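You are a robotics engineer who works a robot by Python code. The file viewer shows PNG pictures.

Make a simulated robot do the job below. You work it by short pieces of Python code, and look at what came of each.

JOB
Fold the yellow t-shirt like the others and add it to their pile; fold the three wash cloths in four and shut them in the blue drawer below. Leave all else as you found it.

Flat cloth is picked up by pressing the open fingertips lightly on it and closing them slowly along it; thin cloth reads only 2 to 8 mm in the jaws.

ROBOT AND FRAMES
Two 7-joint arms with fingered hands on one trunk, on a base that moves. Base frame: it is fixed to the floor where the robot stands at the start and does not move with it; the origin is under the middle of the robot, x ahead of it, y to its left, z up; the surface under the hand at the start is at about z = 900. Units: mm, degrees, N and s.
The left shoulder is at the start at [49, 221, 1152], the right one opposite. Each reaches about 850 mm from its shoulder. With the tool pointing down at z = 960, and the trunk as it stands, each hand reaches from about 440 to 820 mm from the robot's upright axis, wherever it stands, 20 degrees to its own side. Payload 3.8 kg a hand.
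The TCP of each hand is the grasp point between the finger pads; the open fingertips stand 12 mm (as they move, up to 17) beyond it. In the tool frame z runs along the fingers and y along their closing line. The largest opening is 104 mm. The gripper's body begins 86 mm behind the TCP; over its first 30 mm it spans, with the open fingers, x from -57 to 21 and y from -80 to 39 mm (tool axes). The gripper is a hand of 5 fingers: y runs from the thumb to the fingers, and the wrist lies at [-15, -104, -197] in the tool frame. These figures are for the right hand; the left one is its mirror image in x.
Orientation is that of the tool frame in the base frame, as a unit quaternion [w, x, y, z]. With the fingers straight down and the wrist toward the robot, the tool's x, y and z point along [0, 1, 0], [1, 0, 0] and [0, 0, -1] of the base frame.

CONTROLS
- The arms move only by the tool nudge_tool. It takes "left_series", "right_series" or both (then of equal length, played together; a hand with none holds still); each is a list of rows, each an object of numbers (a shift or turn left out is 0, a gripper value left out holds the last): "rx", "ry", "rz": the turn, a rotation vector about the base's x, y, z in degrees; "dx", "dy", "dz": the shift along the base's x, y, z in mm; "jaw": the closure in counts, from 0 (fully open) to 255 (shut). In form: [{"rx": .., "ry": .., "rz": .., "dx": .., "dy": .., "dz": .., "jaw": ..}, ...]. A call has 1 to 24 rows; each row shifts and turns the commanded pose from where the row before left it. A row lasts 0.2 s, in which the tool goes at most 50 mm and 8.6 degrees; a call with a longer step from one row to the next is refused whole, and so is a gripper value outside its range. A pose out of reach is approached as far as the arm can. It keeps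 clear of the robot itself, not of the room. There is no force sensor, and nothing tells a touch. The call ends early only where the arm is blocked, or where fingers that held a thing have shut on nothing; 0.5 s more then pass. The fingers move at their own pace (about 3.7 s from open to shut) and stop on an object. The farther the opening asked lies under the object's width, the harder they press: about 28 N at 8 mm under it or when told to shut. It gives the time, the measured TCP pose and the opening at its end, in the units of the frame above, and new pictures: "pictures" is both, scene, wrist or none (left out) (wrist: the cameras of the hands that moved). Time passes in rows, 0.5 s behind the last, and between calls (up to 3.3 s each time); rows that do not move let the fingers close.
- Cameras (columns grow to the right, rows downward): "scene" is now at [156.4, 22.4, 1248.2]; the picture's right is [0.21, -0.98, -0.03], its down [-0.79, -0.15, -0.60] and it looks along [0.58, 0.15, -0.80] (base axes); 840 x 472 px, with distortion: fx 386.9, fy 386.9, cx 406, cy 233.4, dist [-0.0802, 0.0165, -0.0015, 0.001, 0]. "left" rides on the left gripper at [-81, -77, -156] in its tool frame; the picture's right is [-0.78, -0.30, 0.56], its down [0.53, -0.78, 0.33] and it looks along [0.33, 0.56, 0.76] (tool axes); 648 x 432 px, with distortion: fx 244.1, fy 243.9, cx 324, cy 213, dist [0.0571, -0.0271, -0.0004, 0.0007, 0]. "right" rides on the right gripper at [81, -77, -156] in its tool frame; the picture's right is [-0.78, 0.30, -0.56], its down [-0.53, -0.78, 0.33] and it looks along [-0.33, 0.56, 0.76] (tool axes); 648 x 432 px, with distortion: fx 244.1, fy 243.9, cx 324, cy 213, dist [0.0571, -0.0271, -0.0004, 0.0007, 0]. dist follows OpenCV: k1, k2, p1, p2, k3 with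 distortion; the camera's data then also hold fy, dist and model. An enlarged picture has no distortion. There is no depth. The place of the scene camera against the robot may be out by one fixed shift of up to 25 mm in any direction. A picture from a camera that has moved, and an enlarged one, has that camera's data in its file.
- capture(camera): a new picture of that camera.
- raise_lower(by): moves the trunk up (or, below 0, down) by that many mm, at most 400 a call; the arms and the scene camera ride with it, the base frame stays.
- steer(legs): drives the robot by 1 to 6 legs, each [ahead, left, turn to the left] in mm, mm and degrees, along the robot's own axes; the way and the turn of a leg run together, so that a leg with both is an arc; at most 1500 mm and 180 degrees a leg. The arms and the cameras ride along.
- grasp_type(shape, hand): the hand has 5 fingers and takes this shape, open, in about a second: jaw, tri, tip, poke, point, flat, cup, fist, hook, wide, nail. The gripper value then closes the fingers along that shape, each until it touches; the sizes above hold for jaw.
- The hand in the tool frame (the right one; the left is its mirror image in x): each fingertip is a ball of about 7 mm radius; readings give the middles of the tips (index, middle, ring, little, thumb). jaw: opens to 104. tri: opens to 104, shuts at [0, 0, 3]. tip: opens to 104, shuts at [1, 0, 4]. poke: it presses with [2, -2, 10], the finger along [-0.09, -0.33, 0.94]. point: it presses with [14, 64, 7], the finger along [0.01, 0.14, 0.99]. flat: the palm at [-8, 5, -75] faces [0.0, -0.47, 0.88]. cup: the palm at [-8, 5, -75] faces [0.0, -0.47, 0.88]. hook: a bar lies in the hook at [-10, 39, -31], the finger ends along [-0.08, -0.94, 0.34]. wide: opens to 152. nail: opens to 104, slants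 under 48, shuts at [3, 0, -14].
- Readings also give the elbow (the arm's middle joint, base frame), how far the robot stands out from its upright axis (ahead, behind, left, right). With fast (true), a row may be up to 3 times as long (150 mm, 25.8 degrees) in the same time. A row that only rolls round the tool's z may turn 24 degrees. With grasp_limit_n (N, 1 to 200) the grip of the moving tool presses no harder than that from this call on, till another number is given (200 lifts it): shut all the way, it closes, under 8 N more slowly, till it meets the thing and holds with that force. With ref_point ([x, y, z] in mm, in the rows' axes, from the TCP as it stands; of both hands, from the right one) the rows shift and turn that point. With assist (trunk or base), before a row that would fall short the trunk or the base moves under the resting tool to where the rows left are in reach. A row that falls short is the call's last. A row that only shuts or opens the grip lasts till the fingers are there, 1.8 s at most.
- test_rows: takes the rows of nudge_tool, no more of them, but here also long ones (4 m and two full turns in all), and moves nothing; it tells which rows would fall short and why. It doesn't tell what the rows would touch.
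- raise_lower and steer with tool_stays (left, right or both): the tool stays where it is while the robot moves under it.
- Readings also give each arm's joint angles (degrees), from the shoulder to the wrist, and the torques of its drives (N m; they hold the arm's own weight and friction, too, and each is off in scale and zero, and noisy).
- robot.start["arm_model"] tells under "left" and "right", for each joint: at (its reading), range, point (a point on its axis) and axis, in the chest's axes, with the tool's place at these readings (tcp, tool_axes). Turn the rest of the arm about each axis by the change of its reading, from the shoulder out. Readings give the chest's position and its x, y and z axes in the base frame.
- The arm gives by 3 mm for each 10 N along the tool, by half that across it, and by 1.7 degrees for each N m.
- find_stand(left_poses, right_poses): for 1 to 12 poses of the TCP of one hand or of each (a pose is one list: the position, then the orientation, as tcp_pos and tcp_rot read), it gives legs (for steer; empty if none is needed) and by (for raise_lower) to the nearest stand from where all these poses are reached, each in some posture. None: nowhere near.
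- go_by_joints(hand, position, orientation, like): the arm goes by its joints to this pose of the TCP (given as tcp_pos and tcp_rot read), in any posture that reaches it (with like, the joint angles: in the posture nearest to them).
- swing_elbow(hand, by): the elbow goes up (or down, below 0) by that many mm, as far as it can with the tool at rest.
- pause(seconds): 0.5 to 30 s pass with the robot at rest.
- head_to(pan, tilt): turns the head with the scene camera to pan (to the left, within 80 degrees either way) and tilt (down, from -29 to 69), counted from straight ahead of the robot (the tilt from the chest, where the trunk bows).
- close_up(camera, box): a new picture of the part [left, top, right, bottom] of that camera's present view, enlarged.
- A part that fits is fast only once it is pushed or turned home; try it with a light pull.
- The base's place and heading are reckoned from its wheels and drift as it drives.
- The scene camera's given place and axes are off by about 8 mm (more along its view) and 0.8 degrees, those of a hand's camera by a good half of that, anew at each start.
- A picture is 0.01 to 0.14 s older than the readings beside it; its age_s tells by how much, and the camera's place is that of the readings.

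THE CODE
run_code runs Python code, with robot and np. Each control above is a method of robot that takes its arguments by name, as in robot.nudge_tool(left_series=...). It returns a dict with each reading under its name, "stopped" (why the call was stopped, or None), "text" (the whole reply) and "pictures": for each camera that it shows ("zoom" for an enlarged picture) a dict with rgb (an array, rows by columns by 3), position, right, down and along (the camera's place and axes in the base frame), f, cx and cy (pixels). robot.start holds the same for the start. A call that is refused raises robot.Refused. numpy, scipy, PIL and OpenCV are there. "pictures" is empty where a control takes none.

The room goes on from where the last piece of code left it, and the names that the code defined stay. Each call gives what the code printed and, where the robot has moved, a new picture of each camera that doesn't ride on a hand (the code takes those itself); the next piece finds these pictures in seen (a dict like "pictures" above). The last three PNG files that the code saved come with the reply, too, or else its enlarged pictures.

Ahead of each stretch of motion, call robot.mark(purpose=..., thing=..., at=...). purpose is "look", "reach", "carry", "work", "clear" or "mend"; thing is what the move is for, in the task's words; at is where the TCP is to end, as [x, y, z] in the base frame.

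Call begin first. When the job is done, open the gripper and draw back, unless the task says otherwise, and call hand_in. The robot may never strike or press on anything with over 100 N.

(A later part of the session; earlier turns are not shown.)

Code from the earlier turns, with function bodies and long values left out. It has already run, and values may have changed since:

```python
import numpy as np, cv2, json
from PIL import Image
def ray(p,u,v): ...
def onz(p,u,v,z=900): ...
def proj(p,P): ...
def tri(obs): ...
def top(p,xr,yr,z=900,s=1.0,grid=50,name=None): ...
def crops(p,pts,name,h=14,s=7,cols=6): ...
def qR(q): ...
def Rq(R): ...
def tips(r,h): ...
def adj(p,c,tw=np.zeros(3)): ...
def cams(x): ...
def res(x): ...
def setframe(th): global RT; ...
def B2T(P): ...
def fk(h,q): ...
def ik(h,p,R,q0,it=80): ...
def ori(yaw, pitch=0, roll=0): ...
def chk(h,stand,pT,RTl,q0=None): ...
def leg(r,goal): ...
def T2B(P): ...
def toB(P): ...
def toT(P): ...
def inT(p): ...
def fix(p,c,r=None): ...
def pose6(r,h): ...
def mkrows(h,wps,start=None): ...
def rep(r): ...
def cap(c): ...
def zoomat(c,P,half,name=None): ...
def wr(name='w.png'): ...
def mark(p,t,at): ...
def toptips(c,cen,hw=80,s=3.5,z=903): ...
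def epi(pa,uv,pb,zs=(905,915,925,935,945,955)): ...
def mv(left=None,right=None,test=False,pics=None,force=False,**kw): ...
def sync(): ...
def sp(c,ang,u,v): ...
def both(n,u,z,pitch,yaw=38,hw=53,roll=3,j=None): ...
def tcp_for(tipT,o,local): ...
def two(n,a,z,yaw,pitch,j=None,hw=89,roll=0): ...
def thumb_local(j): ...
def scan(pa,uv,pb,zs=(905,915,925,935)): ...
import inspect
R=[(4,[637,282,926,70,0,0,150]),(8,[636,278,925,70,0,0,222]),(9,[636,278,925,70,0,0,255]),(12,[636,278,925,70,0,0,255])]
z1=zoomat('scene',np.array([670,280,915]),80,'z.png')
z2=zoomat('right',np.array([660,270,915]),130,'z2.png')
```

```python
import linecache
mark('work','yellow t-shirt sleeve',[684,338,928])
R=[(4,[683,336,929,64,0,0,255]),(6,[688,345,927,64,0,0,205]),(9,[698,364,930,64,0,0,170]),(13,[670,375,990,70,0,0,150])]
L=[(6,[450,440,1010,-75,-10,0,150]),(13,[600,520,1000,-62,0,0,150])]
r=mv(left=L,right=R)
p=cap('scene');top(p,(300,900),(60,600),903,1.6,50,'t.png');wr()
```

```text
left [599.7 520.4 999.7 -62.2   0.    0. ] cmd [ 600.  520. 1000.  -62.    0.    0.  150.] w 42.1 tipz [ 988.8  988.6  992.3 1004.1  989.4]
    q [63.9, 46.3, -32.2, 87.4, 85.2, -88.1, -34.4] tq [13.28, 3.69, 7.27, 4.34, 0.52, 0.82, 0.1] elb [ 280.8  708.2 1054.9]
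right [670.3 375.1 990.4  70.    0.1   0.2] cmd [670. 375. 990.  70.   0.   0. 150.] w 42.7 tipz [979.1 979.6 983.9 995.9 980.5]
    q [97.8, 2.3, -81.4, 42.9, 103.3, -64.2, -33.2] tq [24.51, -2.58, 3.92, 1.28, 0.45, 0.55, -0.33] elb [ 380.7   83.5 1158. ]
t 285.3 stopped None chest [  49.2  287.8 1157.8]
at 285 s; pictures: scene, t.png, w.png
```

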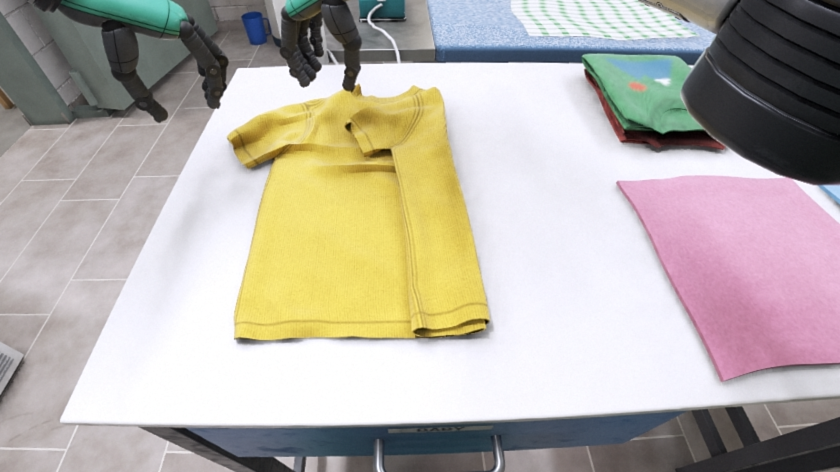

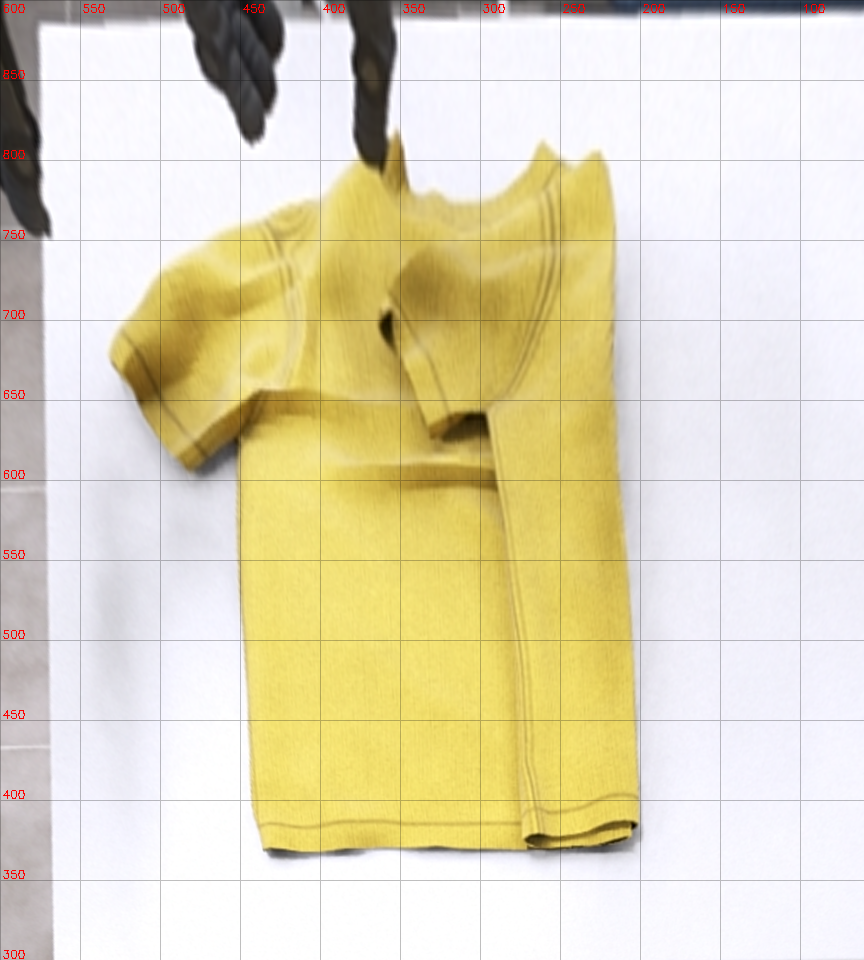

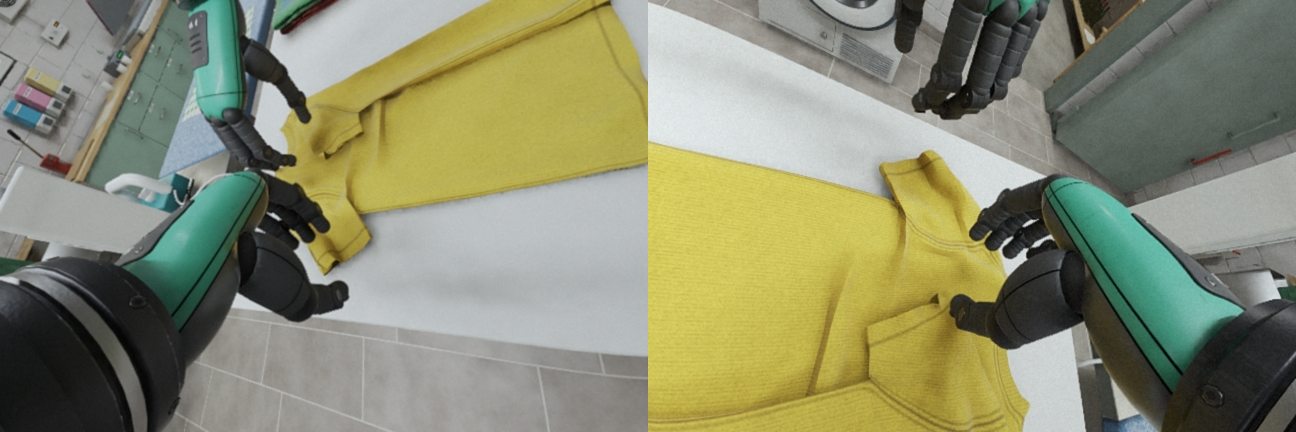

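```python
z1=zoomat('scene',np.array([660,495,912]),55,'z.png')
z2=zoomat('left',np.array([650,500,912]),75,'z2.png')
z3=zoomat('right',np.array([650,500,912]),75,'z3.png')
```

```text
at 285 s; pictures: z.png, z2.png, z3.png
```

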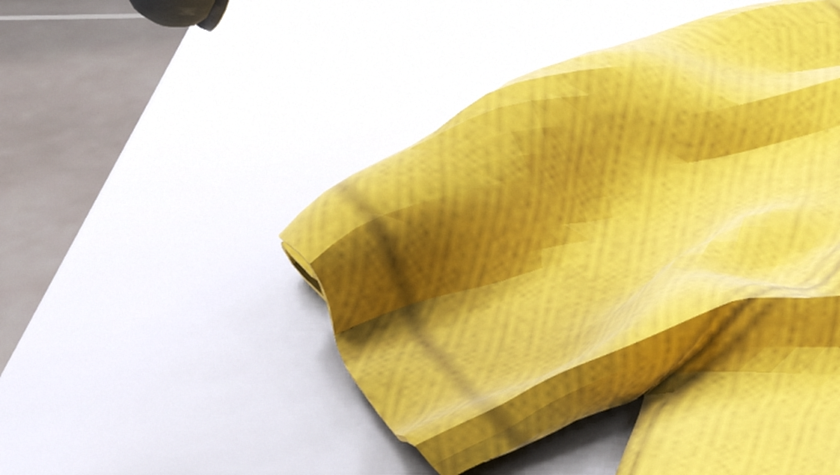

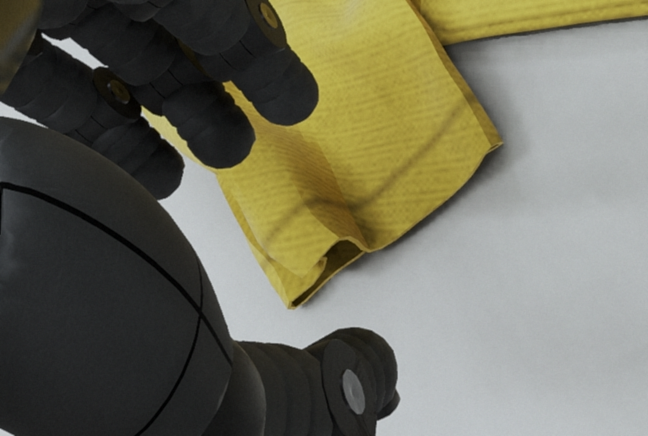

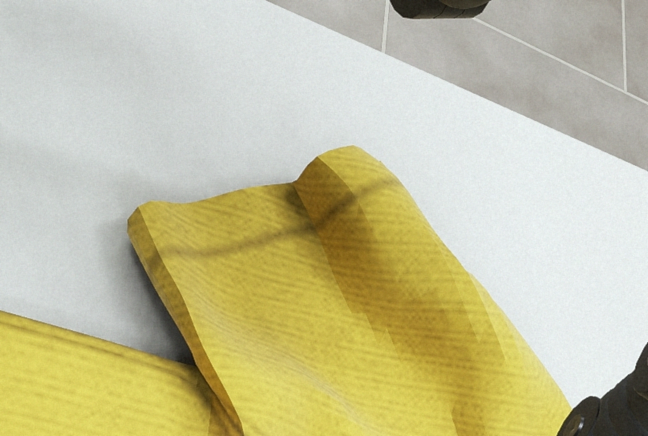

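```python
print('inner',tri([(z2,502,143),(z3,128,222)]),tri([(z1,412,445),(z3,145,204)]))
print('dip',tri([(z1,336,334),(z2,375,251),(z3,297,181)]))
print('hump',tri([(z1,281,238),(z3,352,147)]), tri([(z1,281,238),(z2,325,258)]))
print('outer',onz(z2,290,308,903))
print('armpit',onz(z1,643,398,905),onz(z3,195,365,905),onz(z2,443,45,905))
```

```text
inner (array([600.9, 479.9, 910.2]), [1.7, 1.7]) (array([605.4, 486.2, 909.9]), [0.9, 0.9])
dip (array([639. , 508.4, 908.9]), [0.7, 2.8, 3.4])
hump (array([652.2, 518.8, 920.1]), [0.5, 0.5]) (array([640.5, 512.4, 927.5]), [0.5, 0.5])
outer [666.5 522.7 903. ]
armpit [623.4 449.8 905. ] [624.9 451.3 905. ] [620.8 447.6 905. ]
at 285 s; pictures: none, as the robot has not moved
```

```python
mark('reach','yellow t-shirt',[650,494,912])
L=[(6,[645,503,965,-58,0,0,150]),(11,[649,495,936,-57,0,0,150])]
R=[(6,[480,410,985,84,0,0,150]),(11,[390,428,930,90,0,0,150])]
r=mv(left=L,right=R)
Image.fromarray(np.hstack([toptips('left',(650,495),hw=80,s=3.5,z=907),toptips('right',(400,420),hw=80,s=3.5)])).save('c.png')
```

```text
left [648.8 495.6 935.7 -57.    0.   -0.2] cmd [649. 495. 936. -57.   0.   0. 150.] w 42.1 tipz [924.8 924.5 928.2 939.9 925.4]
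    q [63.5, 38.5, -37.0, 76.9, 77.5, -79.6, -35.2] tq [14.84, 2.54, 6.74, 4.81, 0.52, 0.76, 0.07] elb [ 301.3  675.4 1037.8]
right [390.4 427.9 930.6  89.7   0.2  -0.2] cmd [390. 428. 930.  90.   0.   0. 150.] w 42.9 tipz [919.2 919.8 924.2 936.3 920.8]
    q [94.9, 19.4, -91.5, 109.0, 86.7, -51.8, -0.1] tq [18.36, -2.6, 5.81, 0.86, 0.27, 0.63, -0.24] elb [ 372.4   -3.8 1138. ]
t 288.0 stopped None chest [  49.3  287.7 1157.9]
at 288 s; pictures: scene, c.png
```

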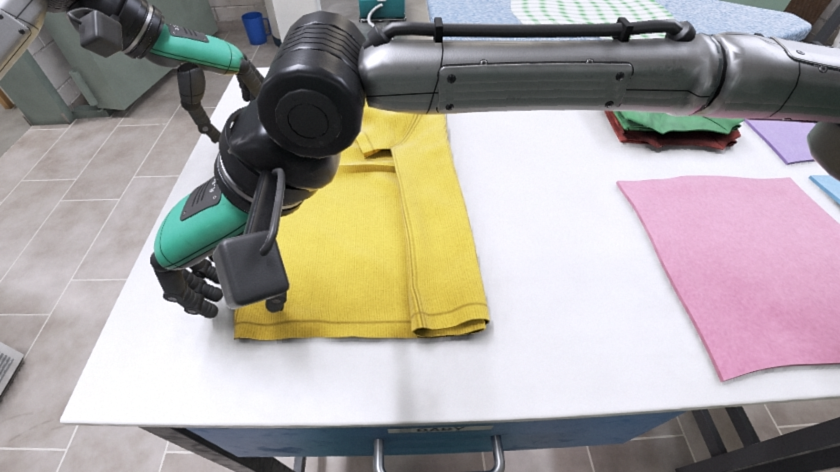

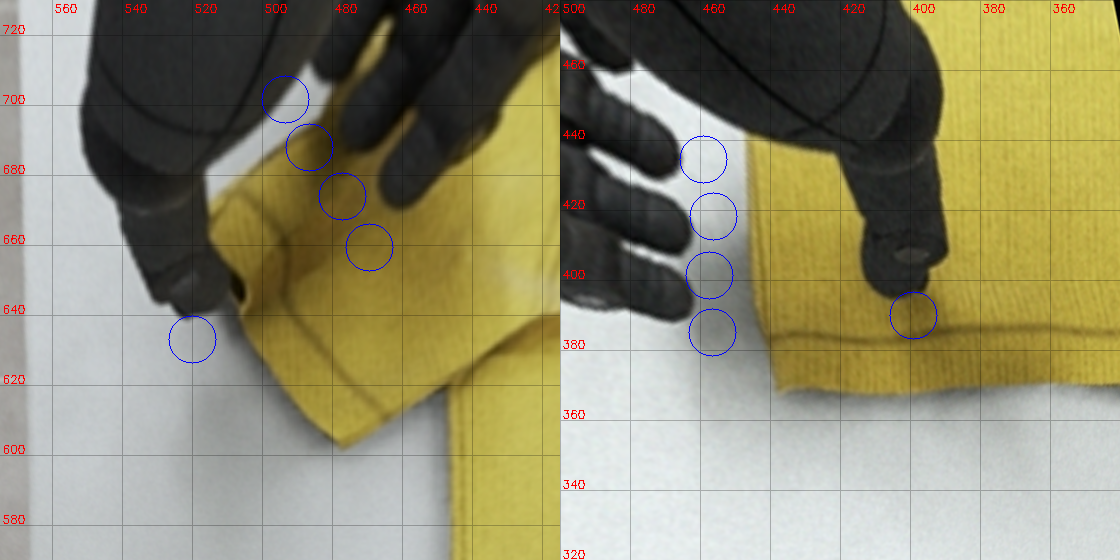

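```python
L=[(3,[644,490,915]),(4,[644,490,911]),(5,[]),(10,[652,478,911,None,None,None,222]),(11,[654,475,911,None,None,None,255]),(14,[])]
R=[(3,[390,429,916]),(4,[390,429,912]),(5,[]),(10,[390,415,912,None,None,None,222]),(11,[390,411,912,None,None,None,255]),(14,[])]
r=mv(left=L,right=R)
a=zoomat('left',np.array([654,475,910]),90);b=zoomat('right',np.array([390,411,910]),90)
Image.fromarray(np.hstack([a['rgb'],b['rgb']])).save('c.png')
```

```text
left [653.6 474.5 913.3 -57.   -0.3  -0. ] cmd [654. 475. 911. -57.   0.   0. 255.] w 0.0 tipz [901.4 902.5 905.2 917.5 901.8]
    q [62.2, 35.9, -38.3, 75.8, 75.4, -76.7, -34.9] tq [12.39, 3.19, 5.14, 4.15, 0.15, 0.34, 0.04] elb [ 304.6  664.9 1028. ]
right [389.6 410.6 914.   90.1   0.1  -0.1] cmd [390. 411. 912.  90.   0.   0. 255.] w 5.4 tipz [901.6 902.1 906.4 919.  909.4]
    q [92.9, 22.8, -92.4, 111.2, 85.4, -50.7, -2.0] tq [16.44, -2.45, 4.6, 1.44, 0.25, 0.41, -0.26] elb [ 366.9  -20.  1127.9]
t 291.3 stopped None chest [  48.4  287.2 1157.8]
at 292 s; pictures: scene, c.png
```

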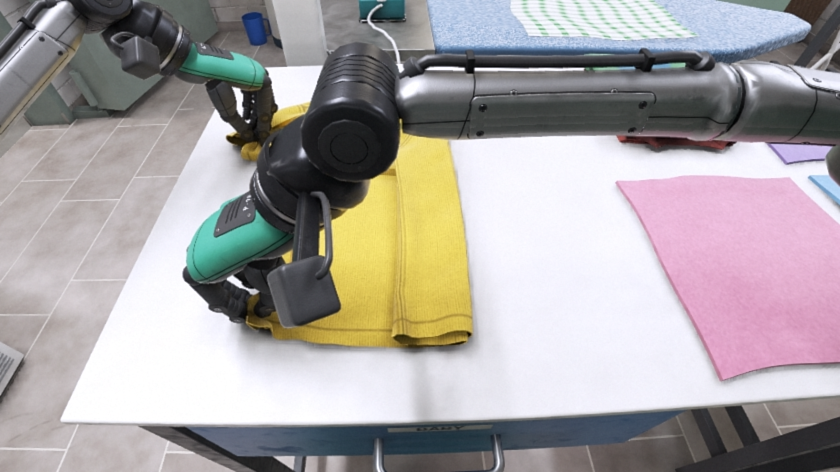

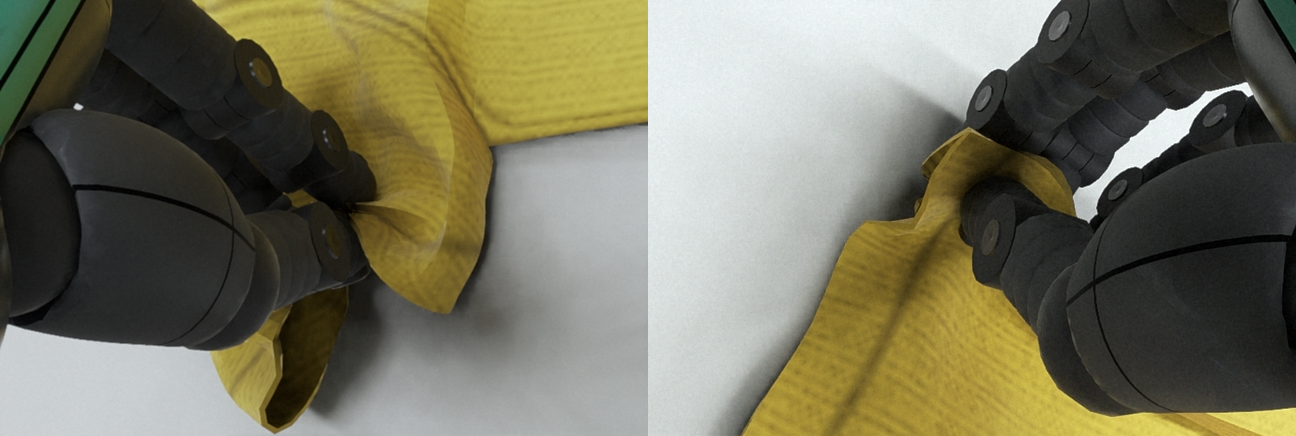

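```python
p=cap('scene');top(p,(300,900),(60,600),903,1.6,50,'t.png')
Image.fromarray(np.hstack([toptips('left',(560,340),hw=260,s=1.3),toptips('right',(560,340),hw=260,s=1.3)])).save('c.png')
```

```text
at 293 s; pictures: t.png, c.png
```

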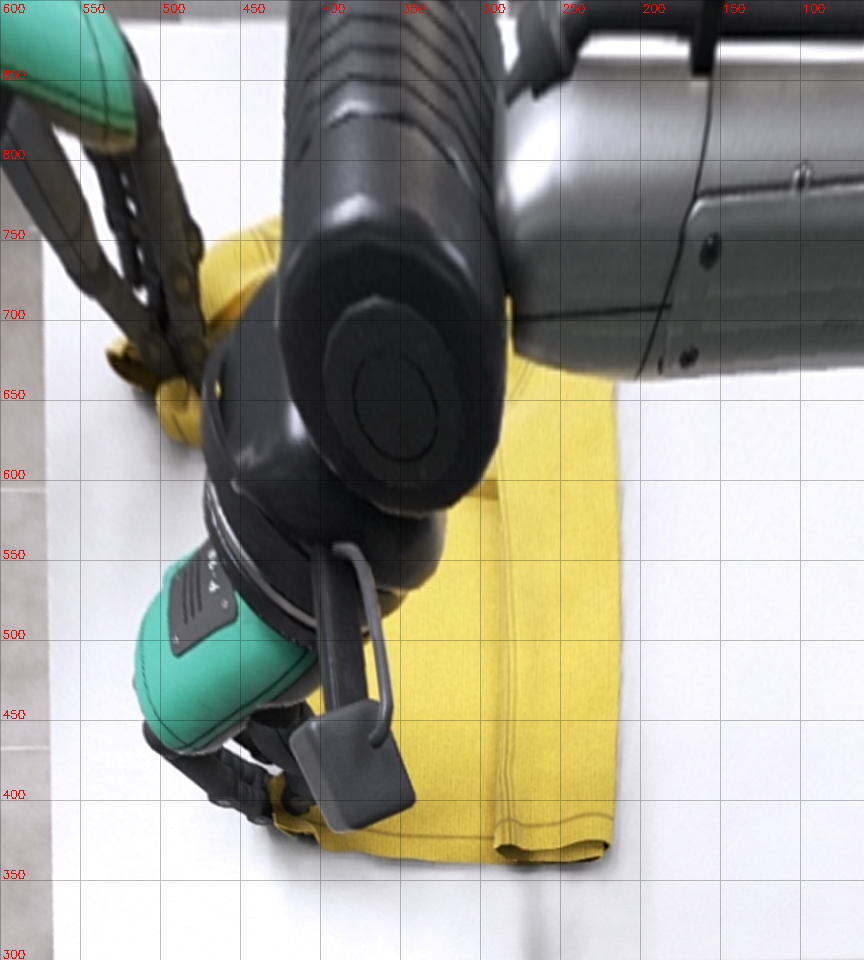

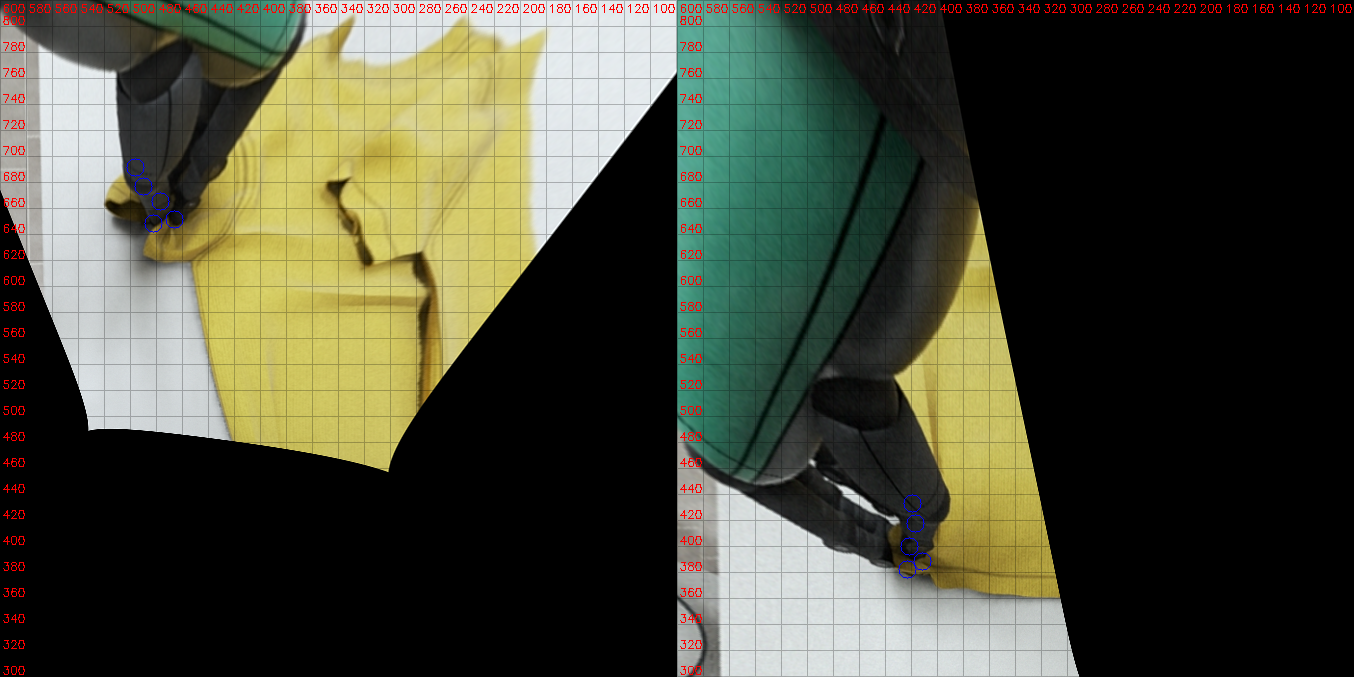

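```python
mark('work','yellow t-shirt',[660,320,936])
LW=[(3,[655,463,948,-64,3,2]),(7,[657,400,982,-80,8,7]),(10,[659,345,966,-94,13,10]),(13,[660,320,938,-100,15,10])]
RW=[(3,[387,409,926,90,-4,0]),(7,[385,398,936,90,-12,0]),(10,[384,385,934,90,-21,0]),(13,[384,376,928,90,-25,0])]
r=mv(LW,RW)
top(cap('scene'),(300,900),(60,600),903,1.6,50,'t.png')
Image.fromarray(np.hstack([toptips('left',(620,340),hw=220,s=1.5),toptips('right',(480,340),hw=220,s=1.5)])).save('c.png');wr()
```

```text
left [ 660.4  319.8  937.5 -100.    14.9    9.9] cmd [ 660.  320.  938. -100.   15.   10.  255.] w 0.0 tipz [922.  927.9 934.1 947.7 929.6]
    q [80.0, 9.8, -52.4, 55.1, 71.5, -88.7, -67.7] tq [17.73, -1.39, 5.56, 4.56, 0.5, 0.46, 0.01] elb [ 371.9  534.4 1082.1]
right [384.3 375.9 928.2  90.  -24.7   0.1] cmd [384. 376. 928.  90. -25.   0. 255.] w 2.4 tipz [921.1 922.  921.5 933.8 924.3]
    q [78.3, 44.2, -86.6, 122.8, 94.4, -29.5, -24.5] tq [15.31, -1.75, 5.33, 3.08, 0.42, 0.76, -0.28] elb [ 304.8 -116.6 1079.1]
t 295.7 stopped None chest [  48.9  287.6 1159. ]
at 298 s; pictures: scene, t.png, c.png, w.png
```

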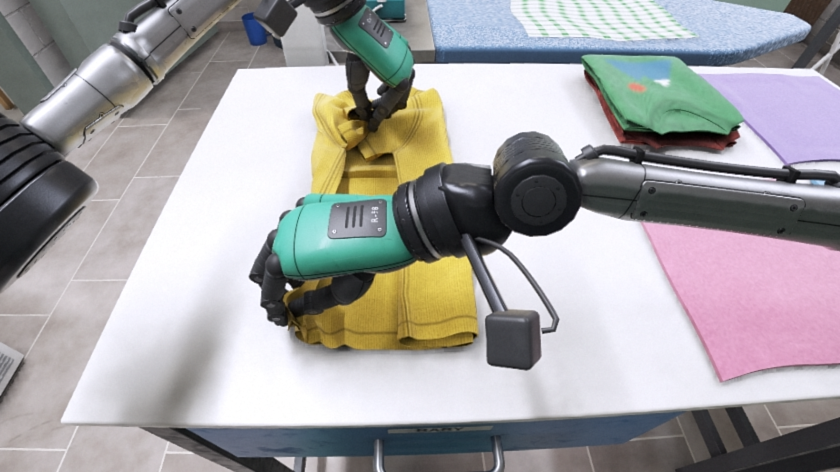

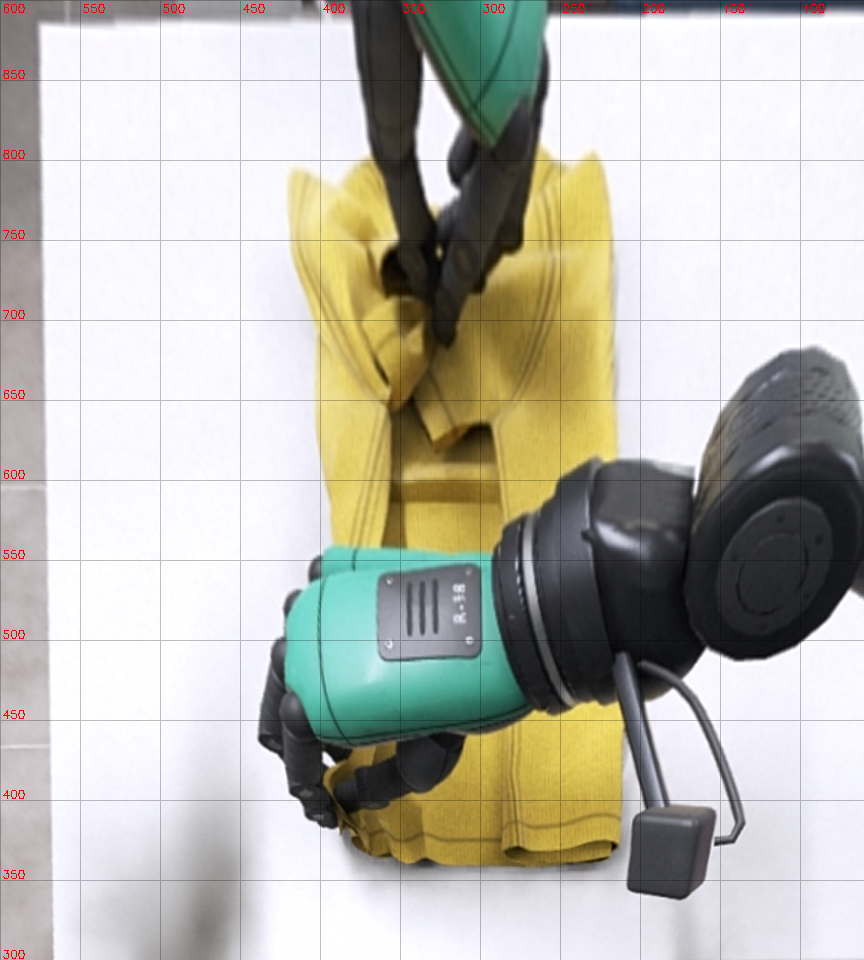

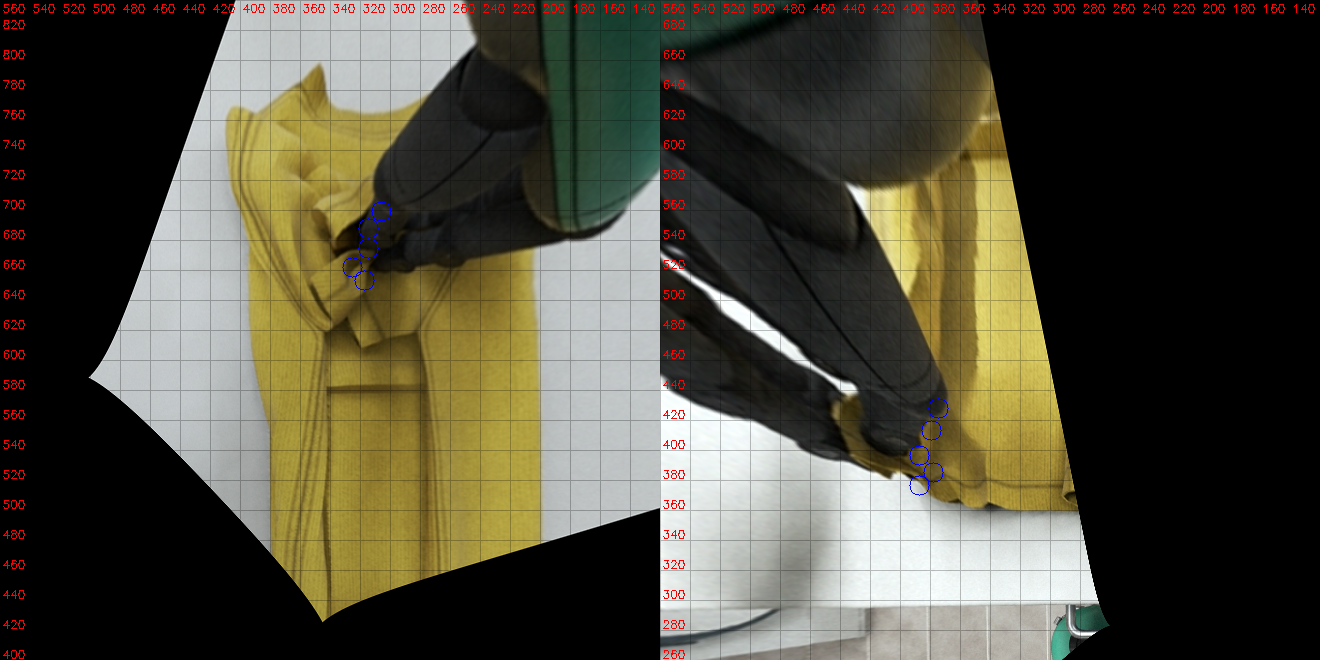

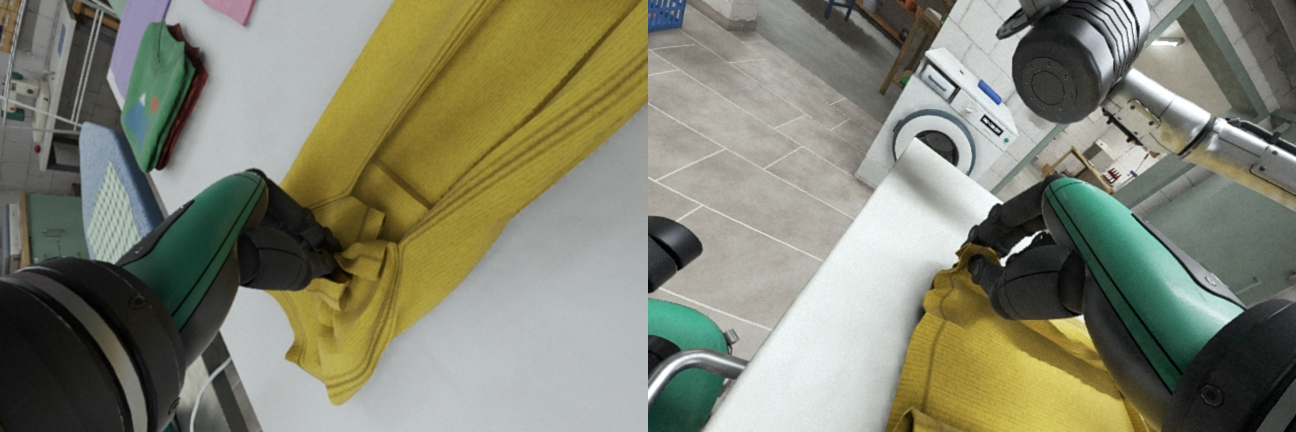

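```python
a=zoomat('scene',np.array([380,365,910]),75,'a.png');b=zoomat('right',np.array([384,365,912]),100,'b.png');c=zoomat('left',np.array([700,360,920]),110,'c.png')
```

```text
at 304 s; pictures: a.png, b.png, c.png
```

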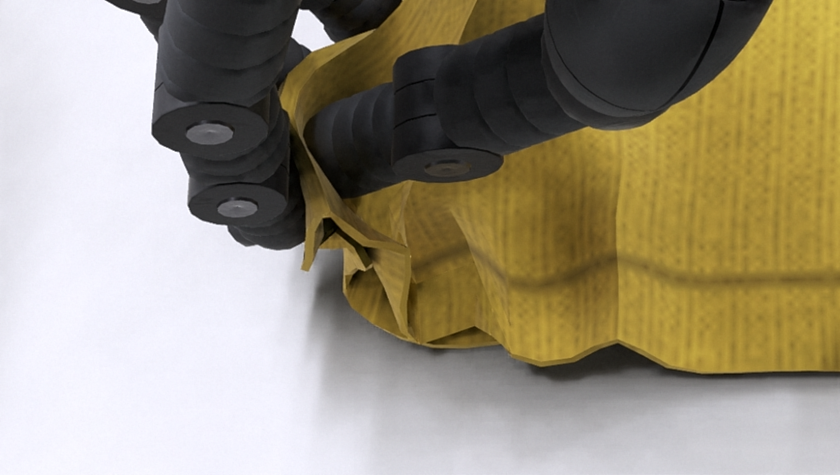

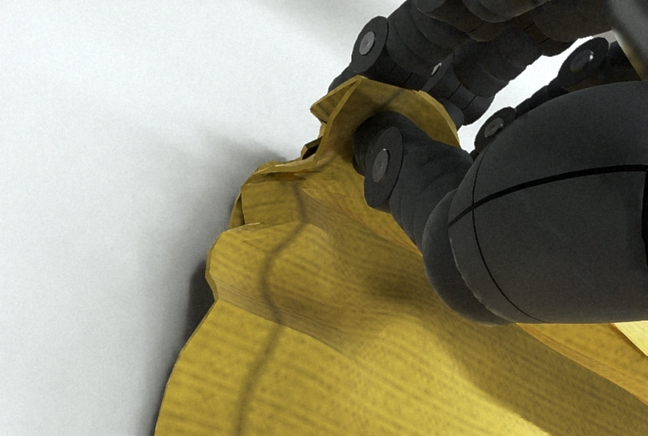

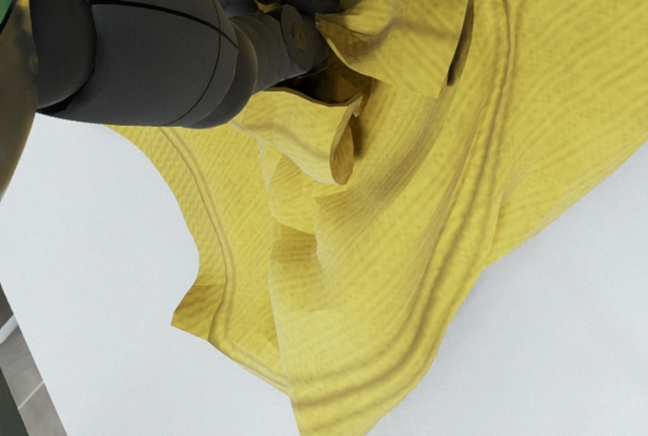

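```python
mark('work','yellow t-shirt',[664,296,936])
LW=[(3,[662,308,944,-102,15,10]),(7,[664,296,937,-104,15,10])]
RW=[(3,[382,368,943,90,-25,0]),(7,[381,352,931,90,-28,0])]
r=mv(LW,RW,quiet=True)
top(cap('scene'),(300,900),(60,600),903,1.6,50,'t.png')
a=zoomat('scene',np.array([380,355,910]),75,'a.png');Image.fromarray(toptips('left',(620,340),hw=220,s=2)).save('c.png')
```

```text
at 308 s; pictures: scene, t.png, a.png, c.png
```

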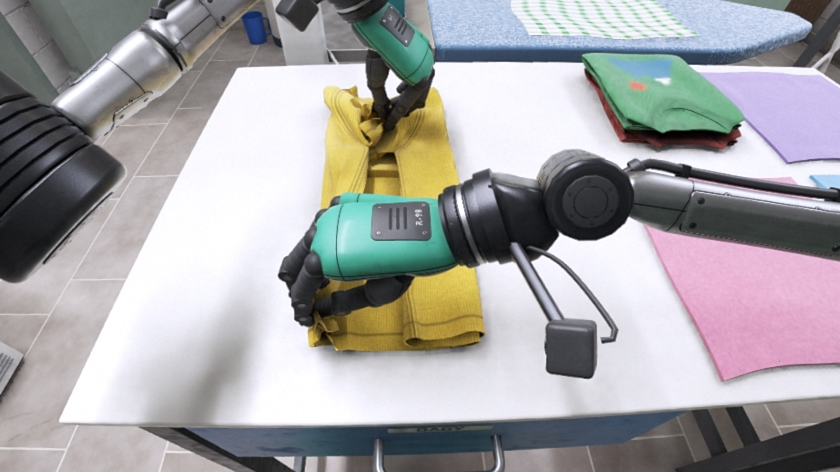

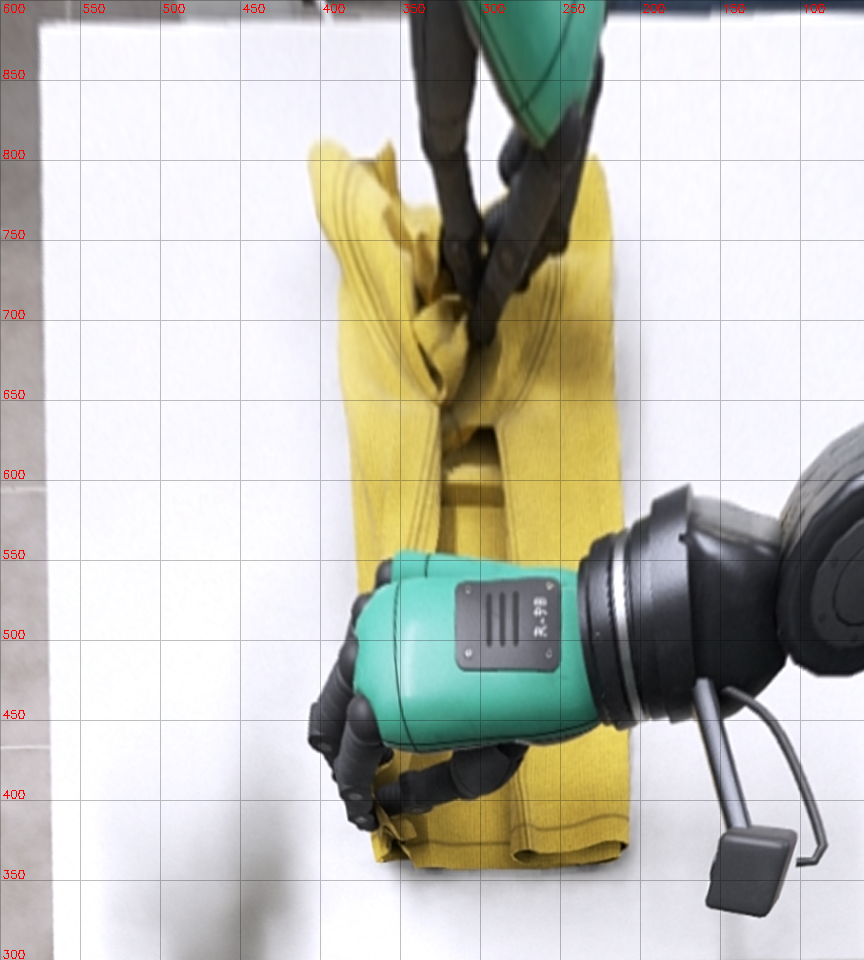

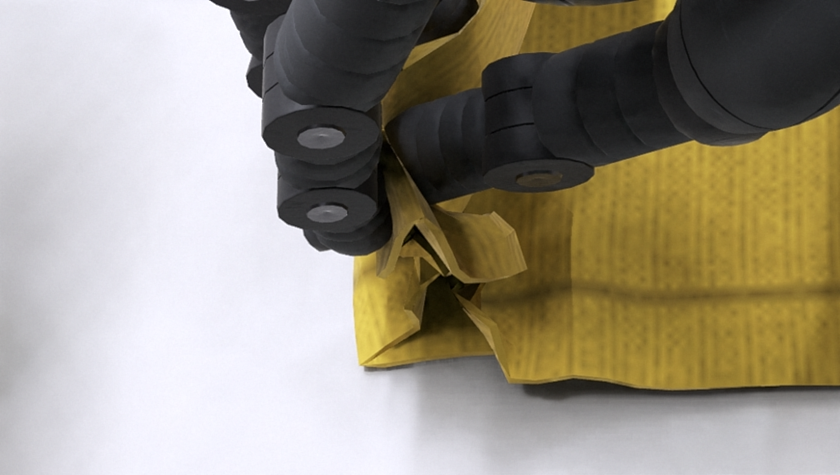

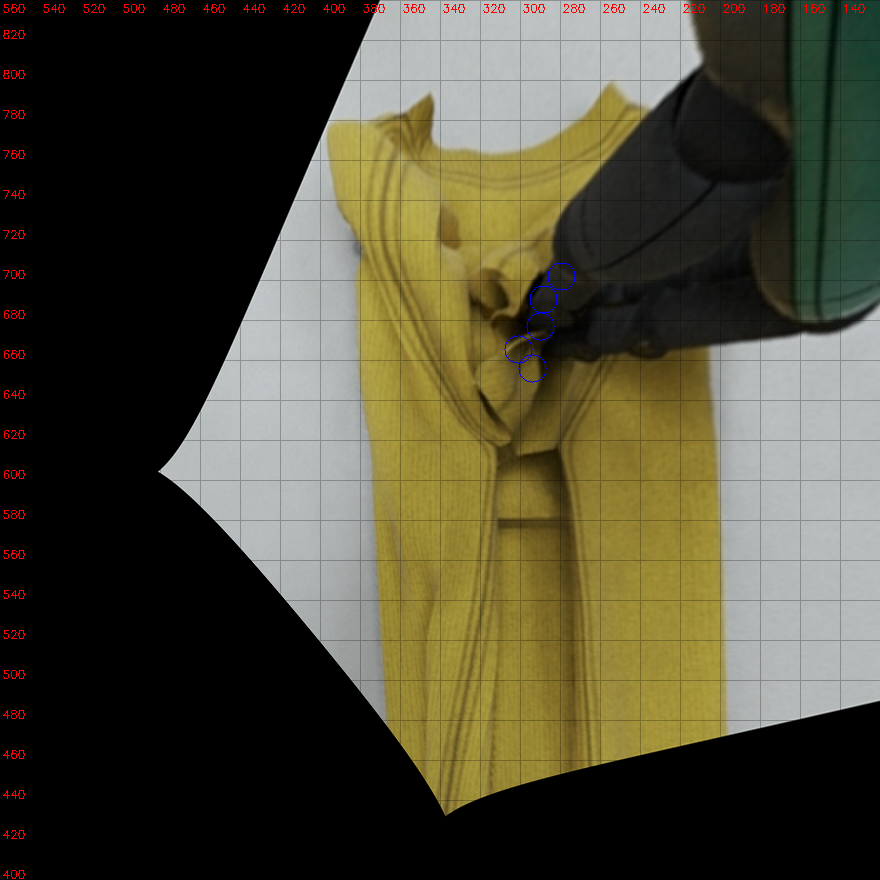

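```python
mark('clear','yellow t-shirt',[675,262,990])
LW=[(2,[665,287,937,-104,13,10,205]),(5,[668,263,939,-102,9,8,172]),(9,[675,255,990,-92,2,4,150])]
RW=[(2,[381,345,931,90,-26,0,205]),(5,[381,320,932,90,-20,0,175]),(9,[400,255,990,80,-8,0,150])]
r=mv(LW,RW,quiet=True)
top(cap('scene'),(300,900),(60,600),905,1.6,50,'t.png');wr()
```

```text
at 311 s; pictures: scene, t.png, w.png
```

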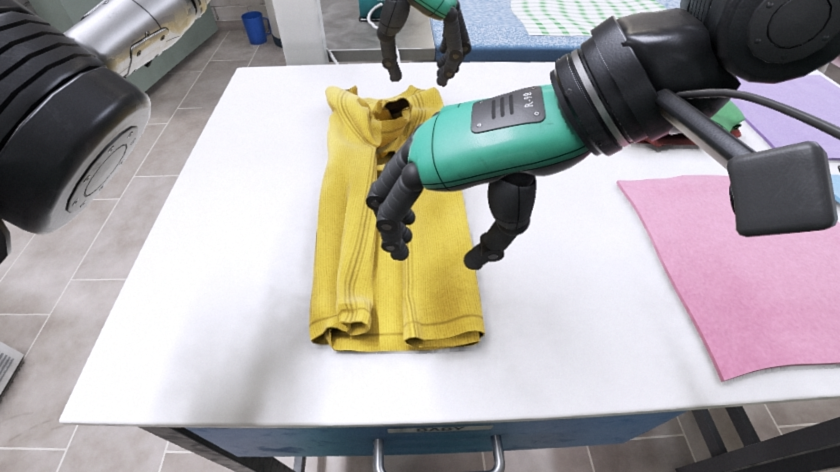

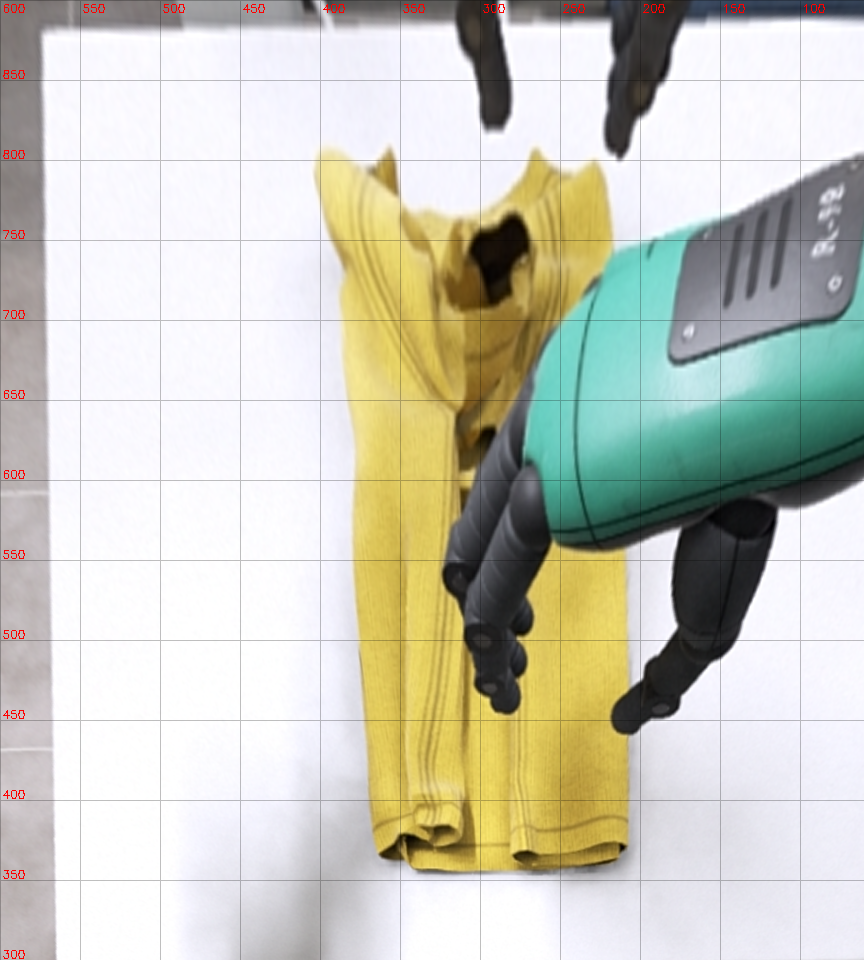

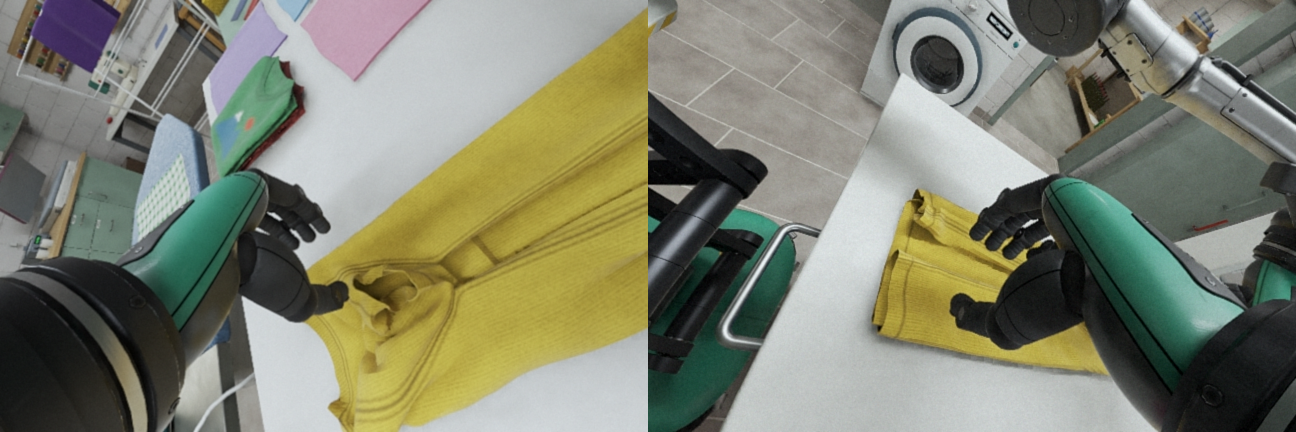

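```python
z1=zoomat('scene',np.array([700,320,925]),65,'a.png');z2=zoomat('left',np.array([690,315,925]),85,'b.png');z3=zoomat('scene',np.array([380,320,910]),80,'c.png')
```

```text
at 311 s; pictures: a.png, b.png, c.png
```

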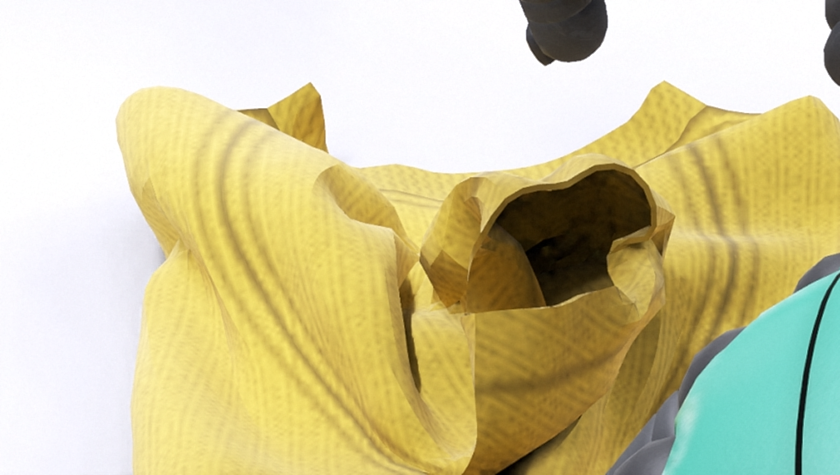

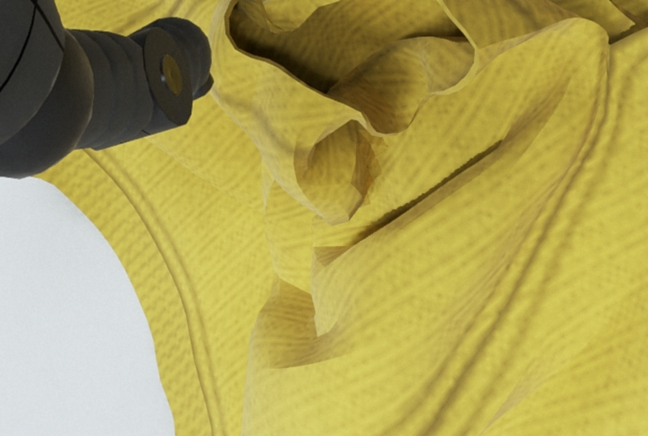

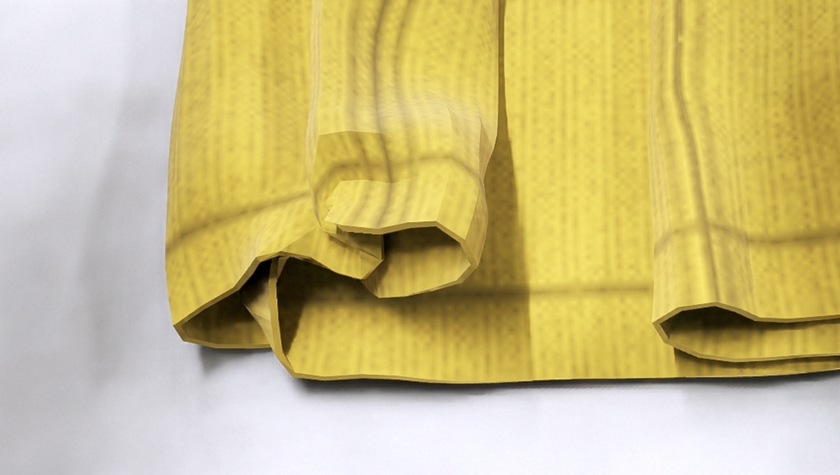

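```python
for uv in ((420,255),(470,178),(475,312),(467,305),(610,165),(660,215),(612,288),(150,88),(335,165),(393,232),(310,83)):
    scan(z1,uv,z2,zs=(915,925,935,945,955))
```

```text
(420, 255) [(915, [712.0, 323.0], [287.0, 288.0]), (925, [696.0, 321.0], [319.0, 262.0]), (935, [681.0, 320.0], [354.0, 233.0]), (945, [665.0, 318.0], [394.0, 201.0]), (955, [649.0, 317.0], [439.0, 164.0])]
(470, 178) [(915, [745.0, 312.0], [172.0, 292.0]), (925, [728.0, 311.0], [199.0, 268.0]), (935, [711.0, 310.0], [229.0, 242.0]), (945, [694.0, 309.0], [262.0, 212.0]), (955, [677.0, 308.0], [300.0, 178.0])]
(475, 312) [(915, [689.0, 309.0], [338.0, 194.0]), (925, [674.0, 308.0], [370.0, 166.0]), (935, [659.0, 307.0], [407.0, 134.0]), (945, [644.0, 307.0], [449.0, 99.0]), (955, [629.0, 306.0], [496.0, 58.0])]
(467, 305) [(915, [692.0, 311.0], [332.0, 206.0]), (925, [677.0, 310.0], [365.0, 179.0]), (935, [662.0, 309.0], [401.0, 148.0]), (945, [647.0, 308.0], [443.0, 112.0]), (955, [632.0, 307.0], [490.0, 72.0])]
(610, 165) [(915, [750.0, 279.0], [115.0, 173.0]), (925, [733.0, 279.0], [138.0, 149.0]), (935, [716.0, 279.0], [164.0, 122.0]), (945, [699.0, 279.0], [194.0, 91.0]), (955, [682.0, 279.0], [227.0, 57.0])]
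(660, 215) [(915, [728.0, 267.0], [157.0, 99.0]), (925, [712.0, 268.0], [181.0, 73.0]), (935, [695.0, 268.0], [209.0, 44.0]), (945, [679.0, 269.0], [239.0, 12.0]), (955, [663.0, 269.0], [274.0, -25.0])]
(612, 288) [(915, [698.0, 279.0], [256.0, 90.0]), (925, [683.0, 279.0], [284.0, 62.0]), (935, [668.0, 279.0], [316.0, 31.0]), (945, [652.0, 279.0], [351.0, -5.0]), (955, [637.0, 279.0], [392.0, -45.0])]
(150, 88) [(915, [787.0, 393.0], [166.0, 734.0]), (925, [769.0, 389.0], [196.0, 718.0]), (935, [751.0, 386.0], [230.0, 700.0]), (945, [733.0, 382.0], [268.0, 680.0]), (955, [714.0, 378.0], [311.0, 657.0])]
(335, 165) [(915, [751.0, 344.0], [203.0, 443.0]), (925, [734.0, 342.0], [232.0, 421.0]), (935, [717.0, 340.0], [265.0, 397.0]), (945, [700.0, 338.0], [301.0, 369.0]), (955, [683.0, 336.0], [343.0, 338.0])]
(393, 232) [(915, [722.0, 329.0], [268.0, 332.0]), (925, [706.0, 328.0], [299.0, 307.0]), (935, [690.0, 326.0], [334.0, 280.0]), (945, [674.0, 324.0], [373.0, 248.0]), (955, [657.0, 323.0], [418.0, 213.0])]
(310, 83) [(915, [789.0, 353.0], [103.0, 530.0]), (925, [771.0, 351.0], [129.0, 511.0]), (935, [752.0, 349.0], [158.0, 490.0]), (945, [734.0, 346.0], [190.0, 466.0]), (955, [716.0, 344.0], [227.0, 439.0])]
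at 311 s; pictures: none, as the robot has not moved
```

```python
mark('reach','yellow t-shirt sleeve',[683,305,948])
LW=[(3,[682,304,980,-94,8,4,140]),(6,[683,305,948,-95,10,4,140]),(10,[683,300,947,None,None,None,222]),(11,[683,299,947,None,None,None,255]),(14,[])]
RW=[(14,[600,140,1010,50,0,0,130])]
r=mv(LW,RW,quiet=True)
mark('work','yellow t-shirt sleeve',[692,255,937])
r=mv([(3,[688,276,948,-98,12,6]),(6,[692,256,937,-102,14,8])])
top(cap('scene'),(300,900),(60,600),905,1.6,50,'t.png');z2=zoomat('left',np.array([700,305,925]),120,'b.png')
```

```text
step 10 mm 2.2 deg; left hand would fall short: row 3, 4, 5 (row 3: the arm is stretched; short by 4.0 mm and 1.0 degrees; the last pose is in reach with the trunk moved by -50.0 mm; with assist the robot looks for a place from which the rows are in reach)
Traceback (most recent call last):
  File "code113", line 6, in <module>
    r=mv([(3,[688,276,948,-98,12,6]),(6,[692,256,937,-102,14,8])])
  File "code40", line 14, in mv
    if not ok and not force: raise RuntimeError('not run: rows fall short')
                             ^^^^^^^^^^^^^^^^^^^^^^^^^^^^^^^^^^^^^^^^^^^^^^
RuntimeError: not run: rows fall short
at 314 s; pictures: scene
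```

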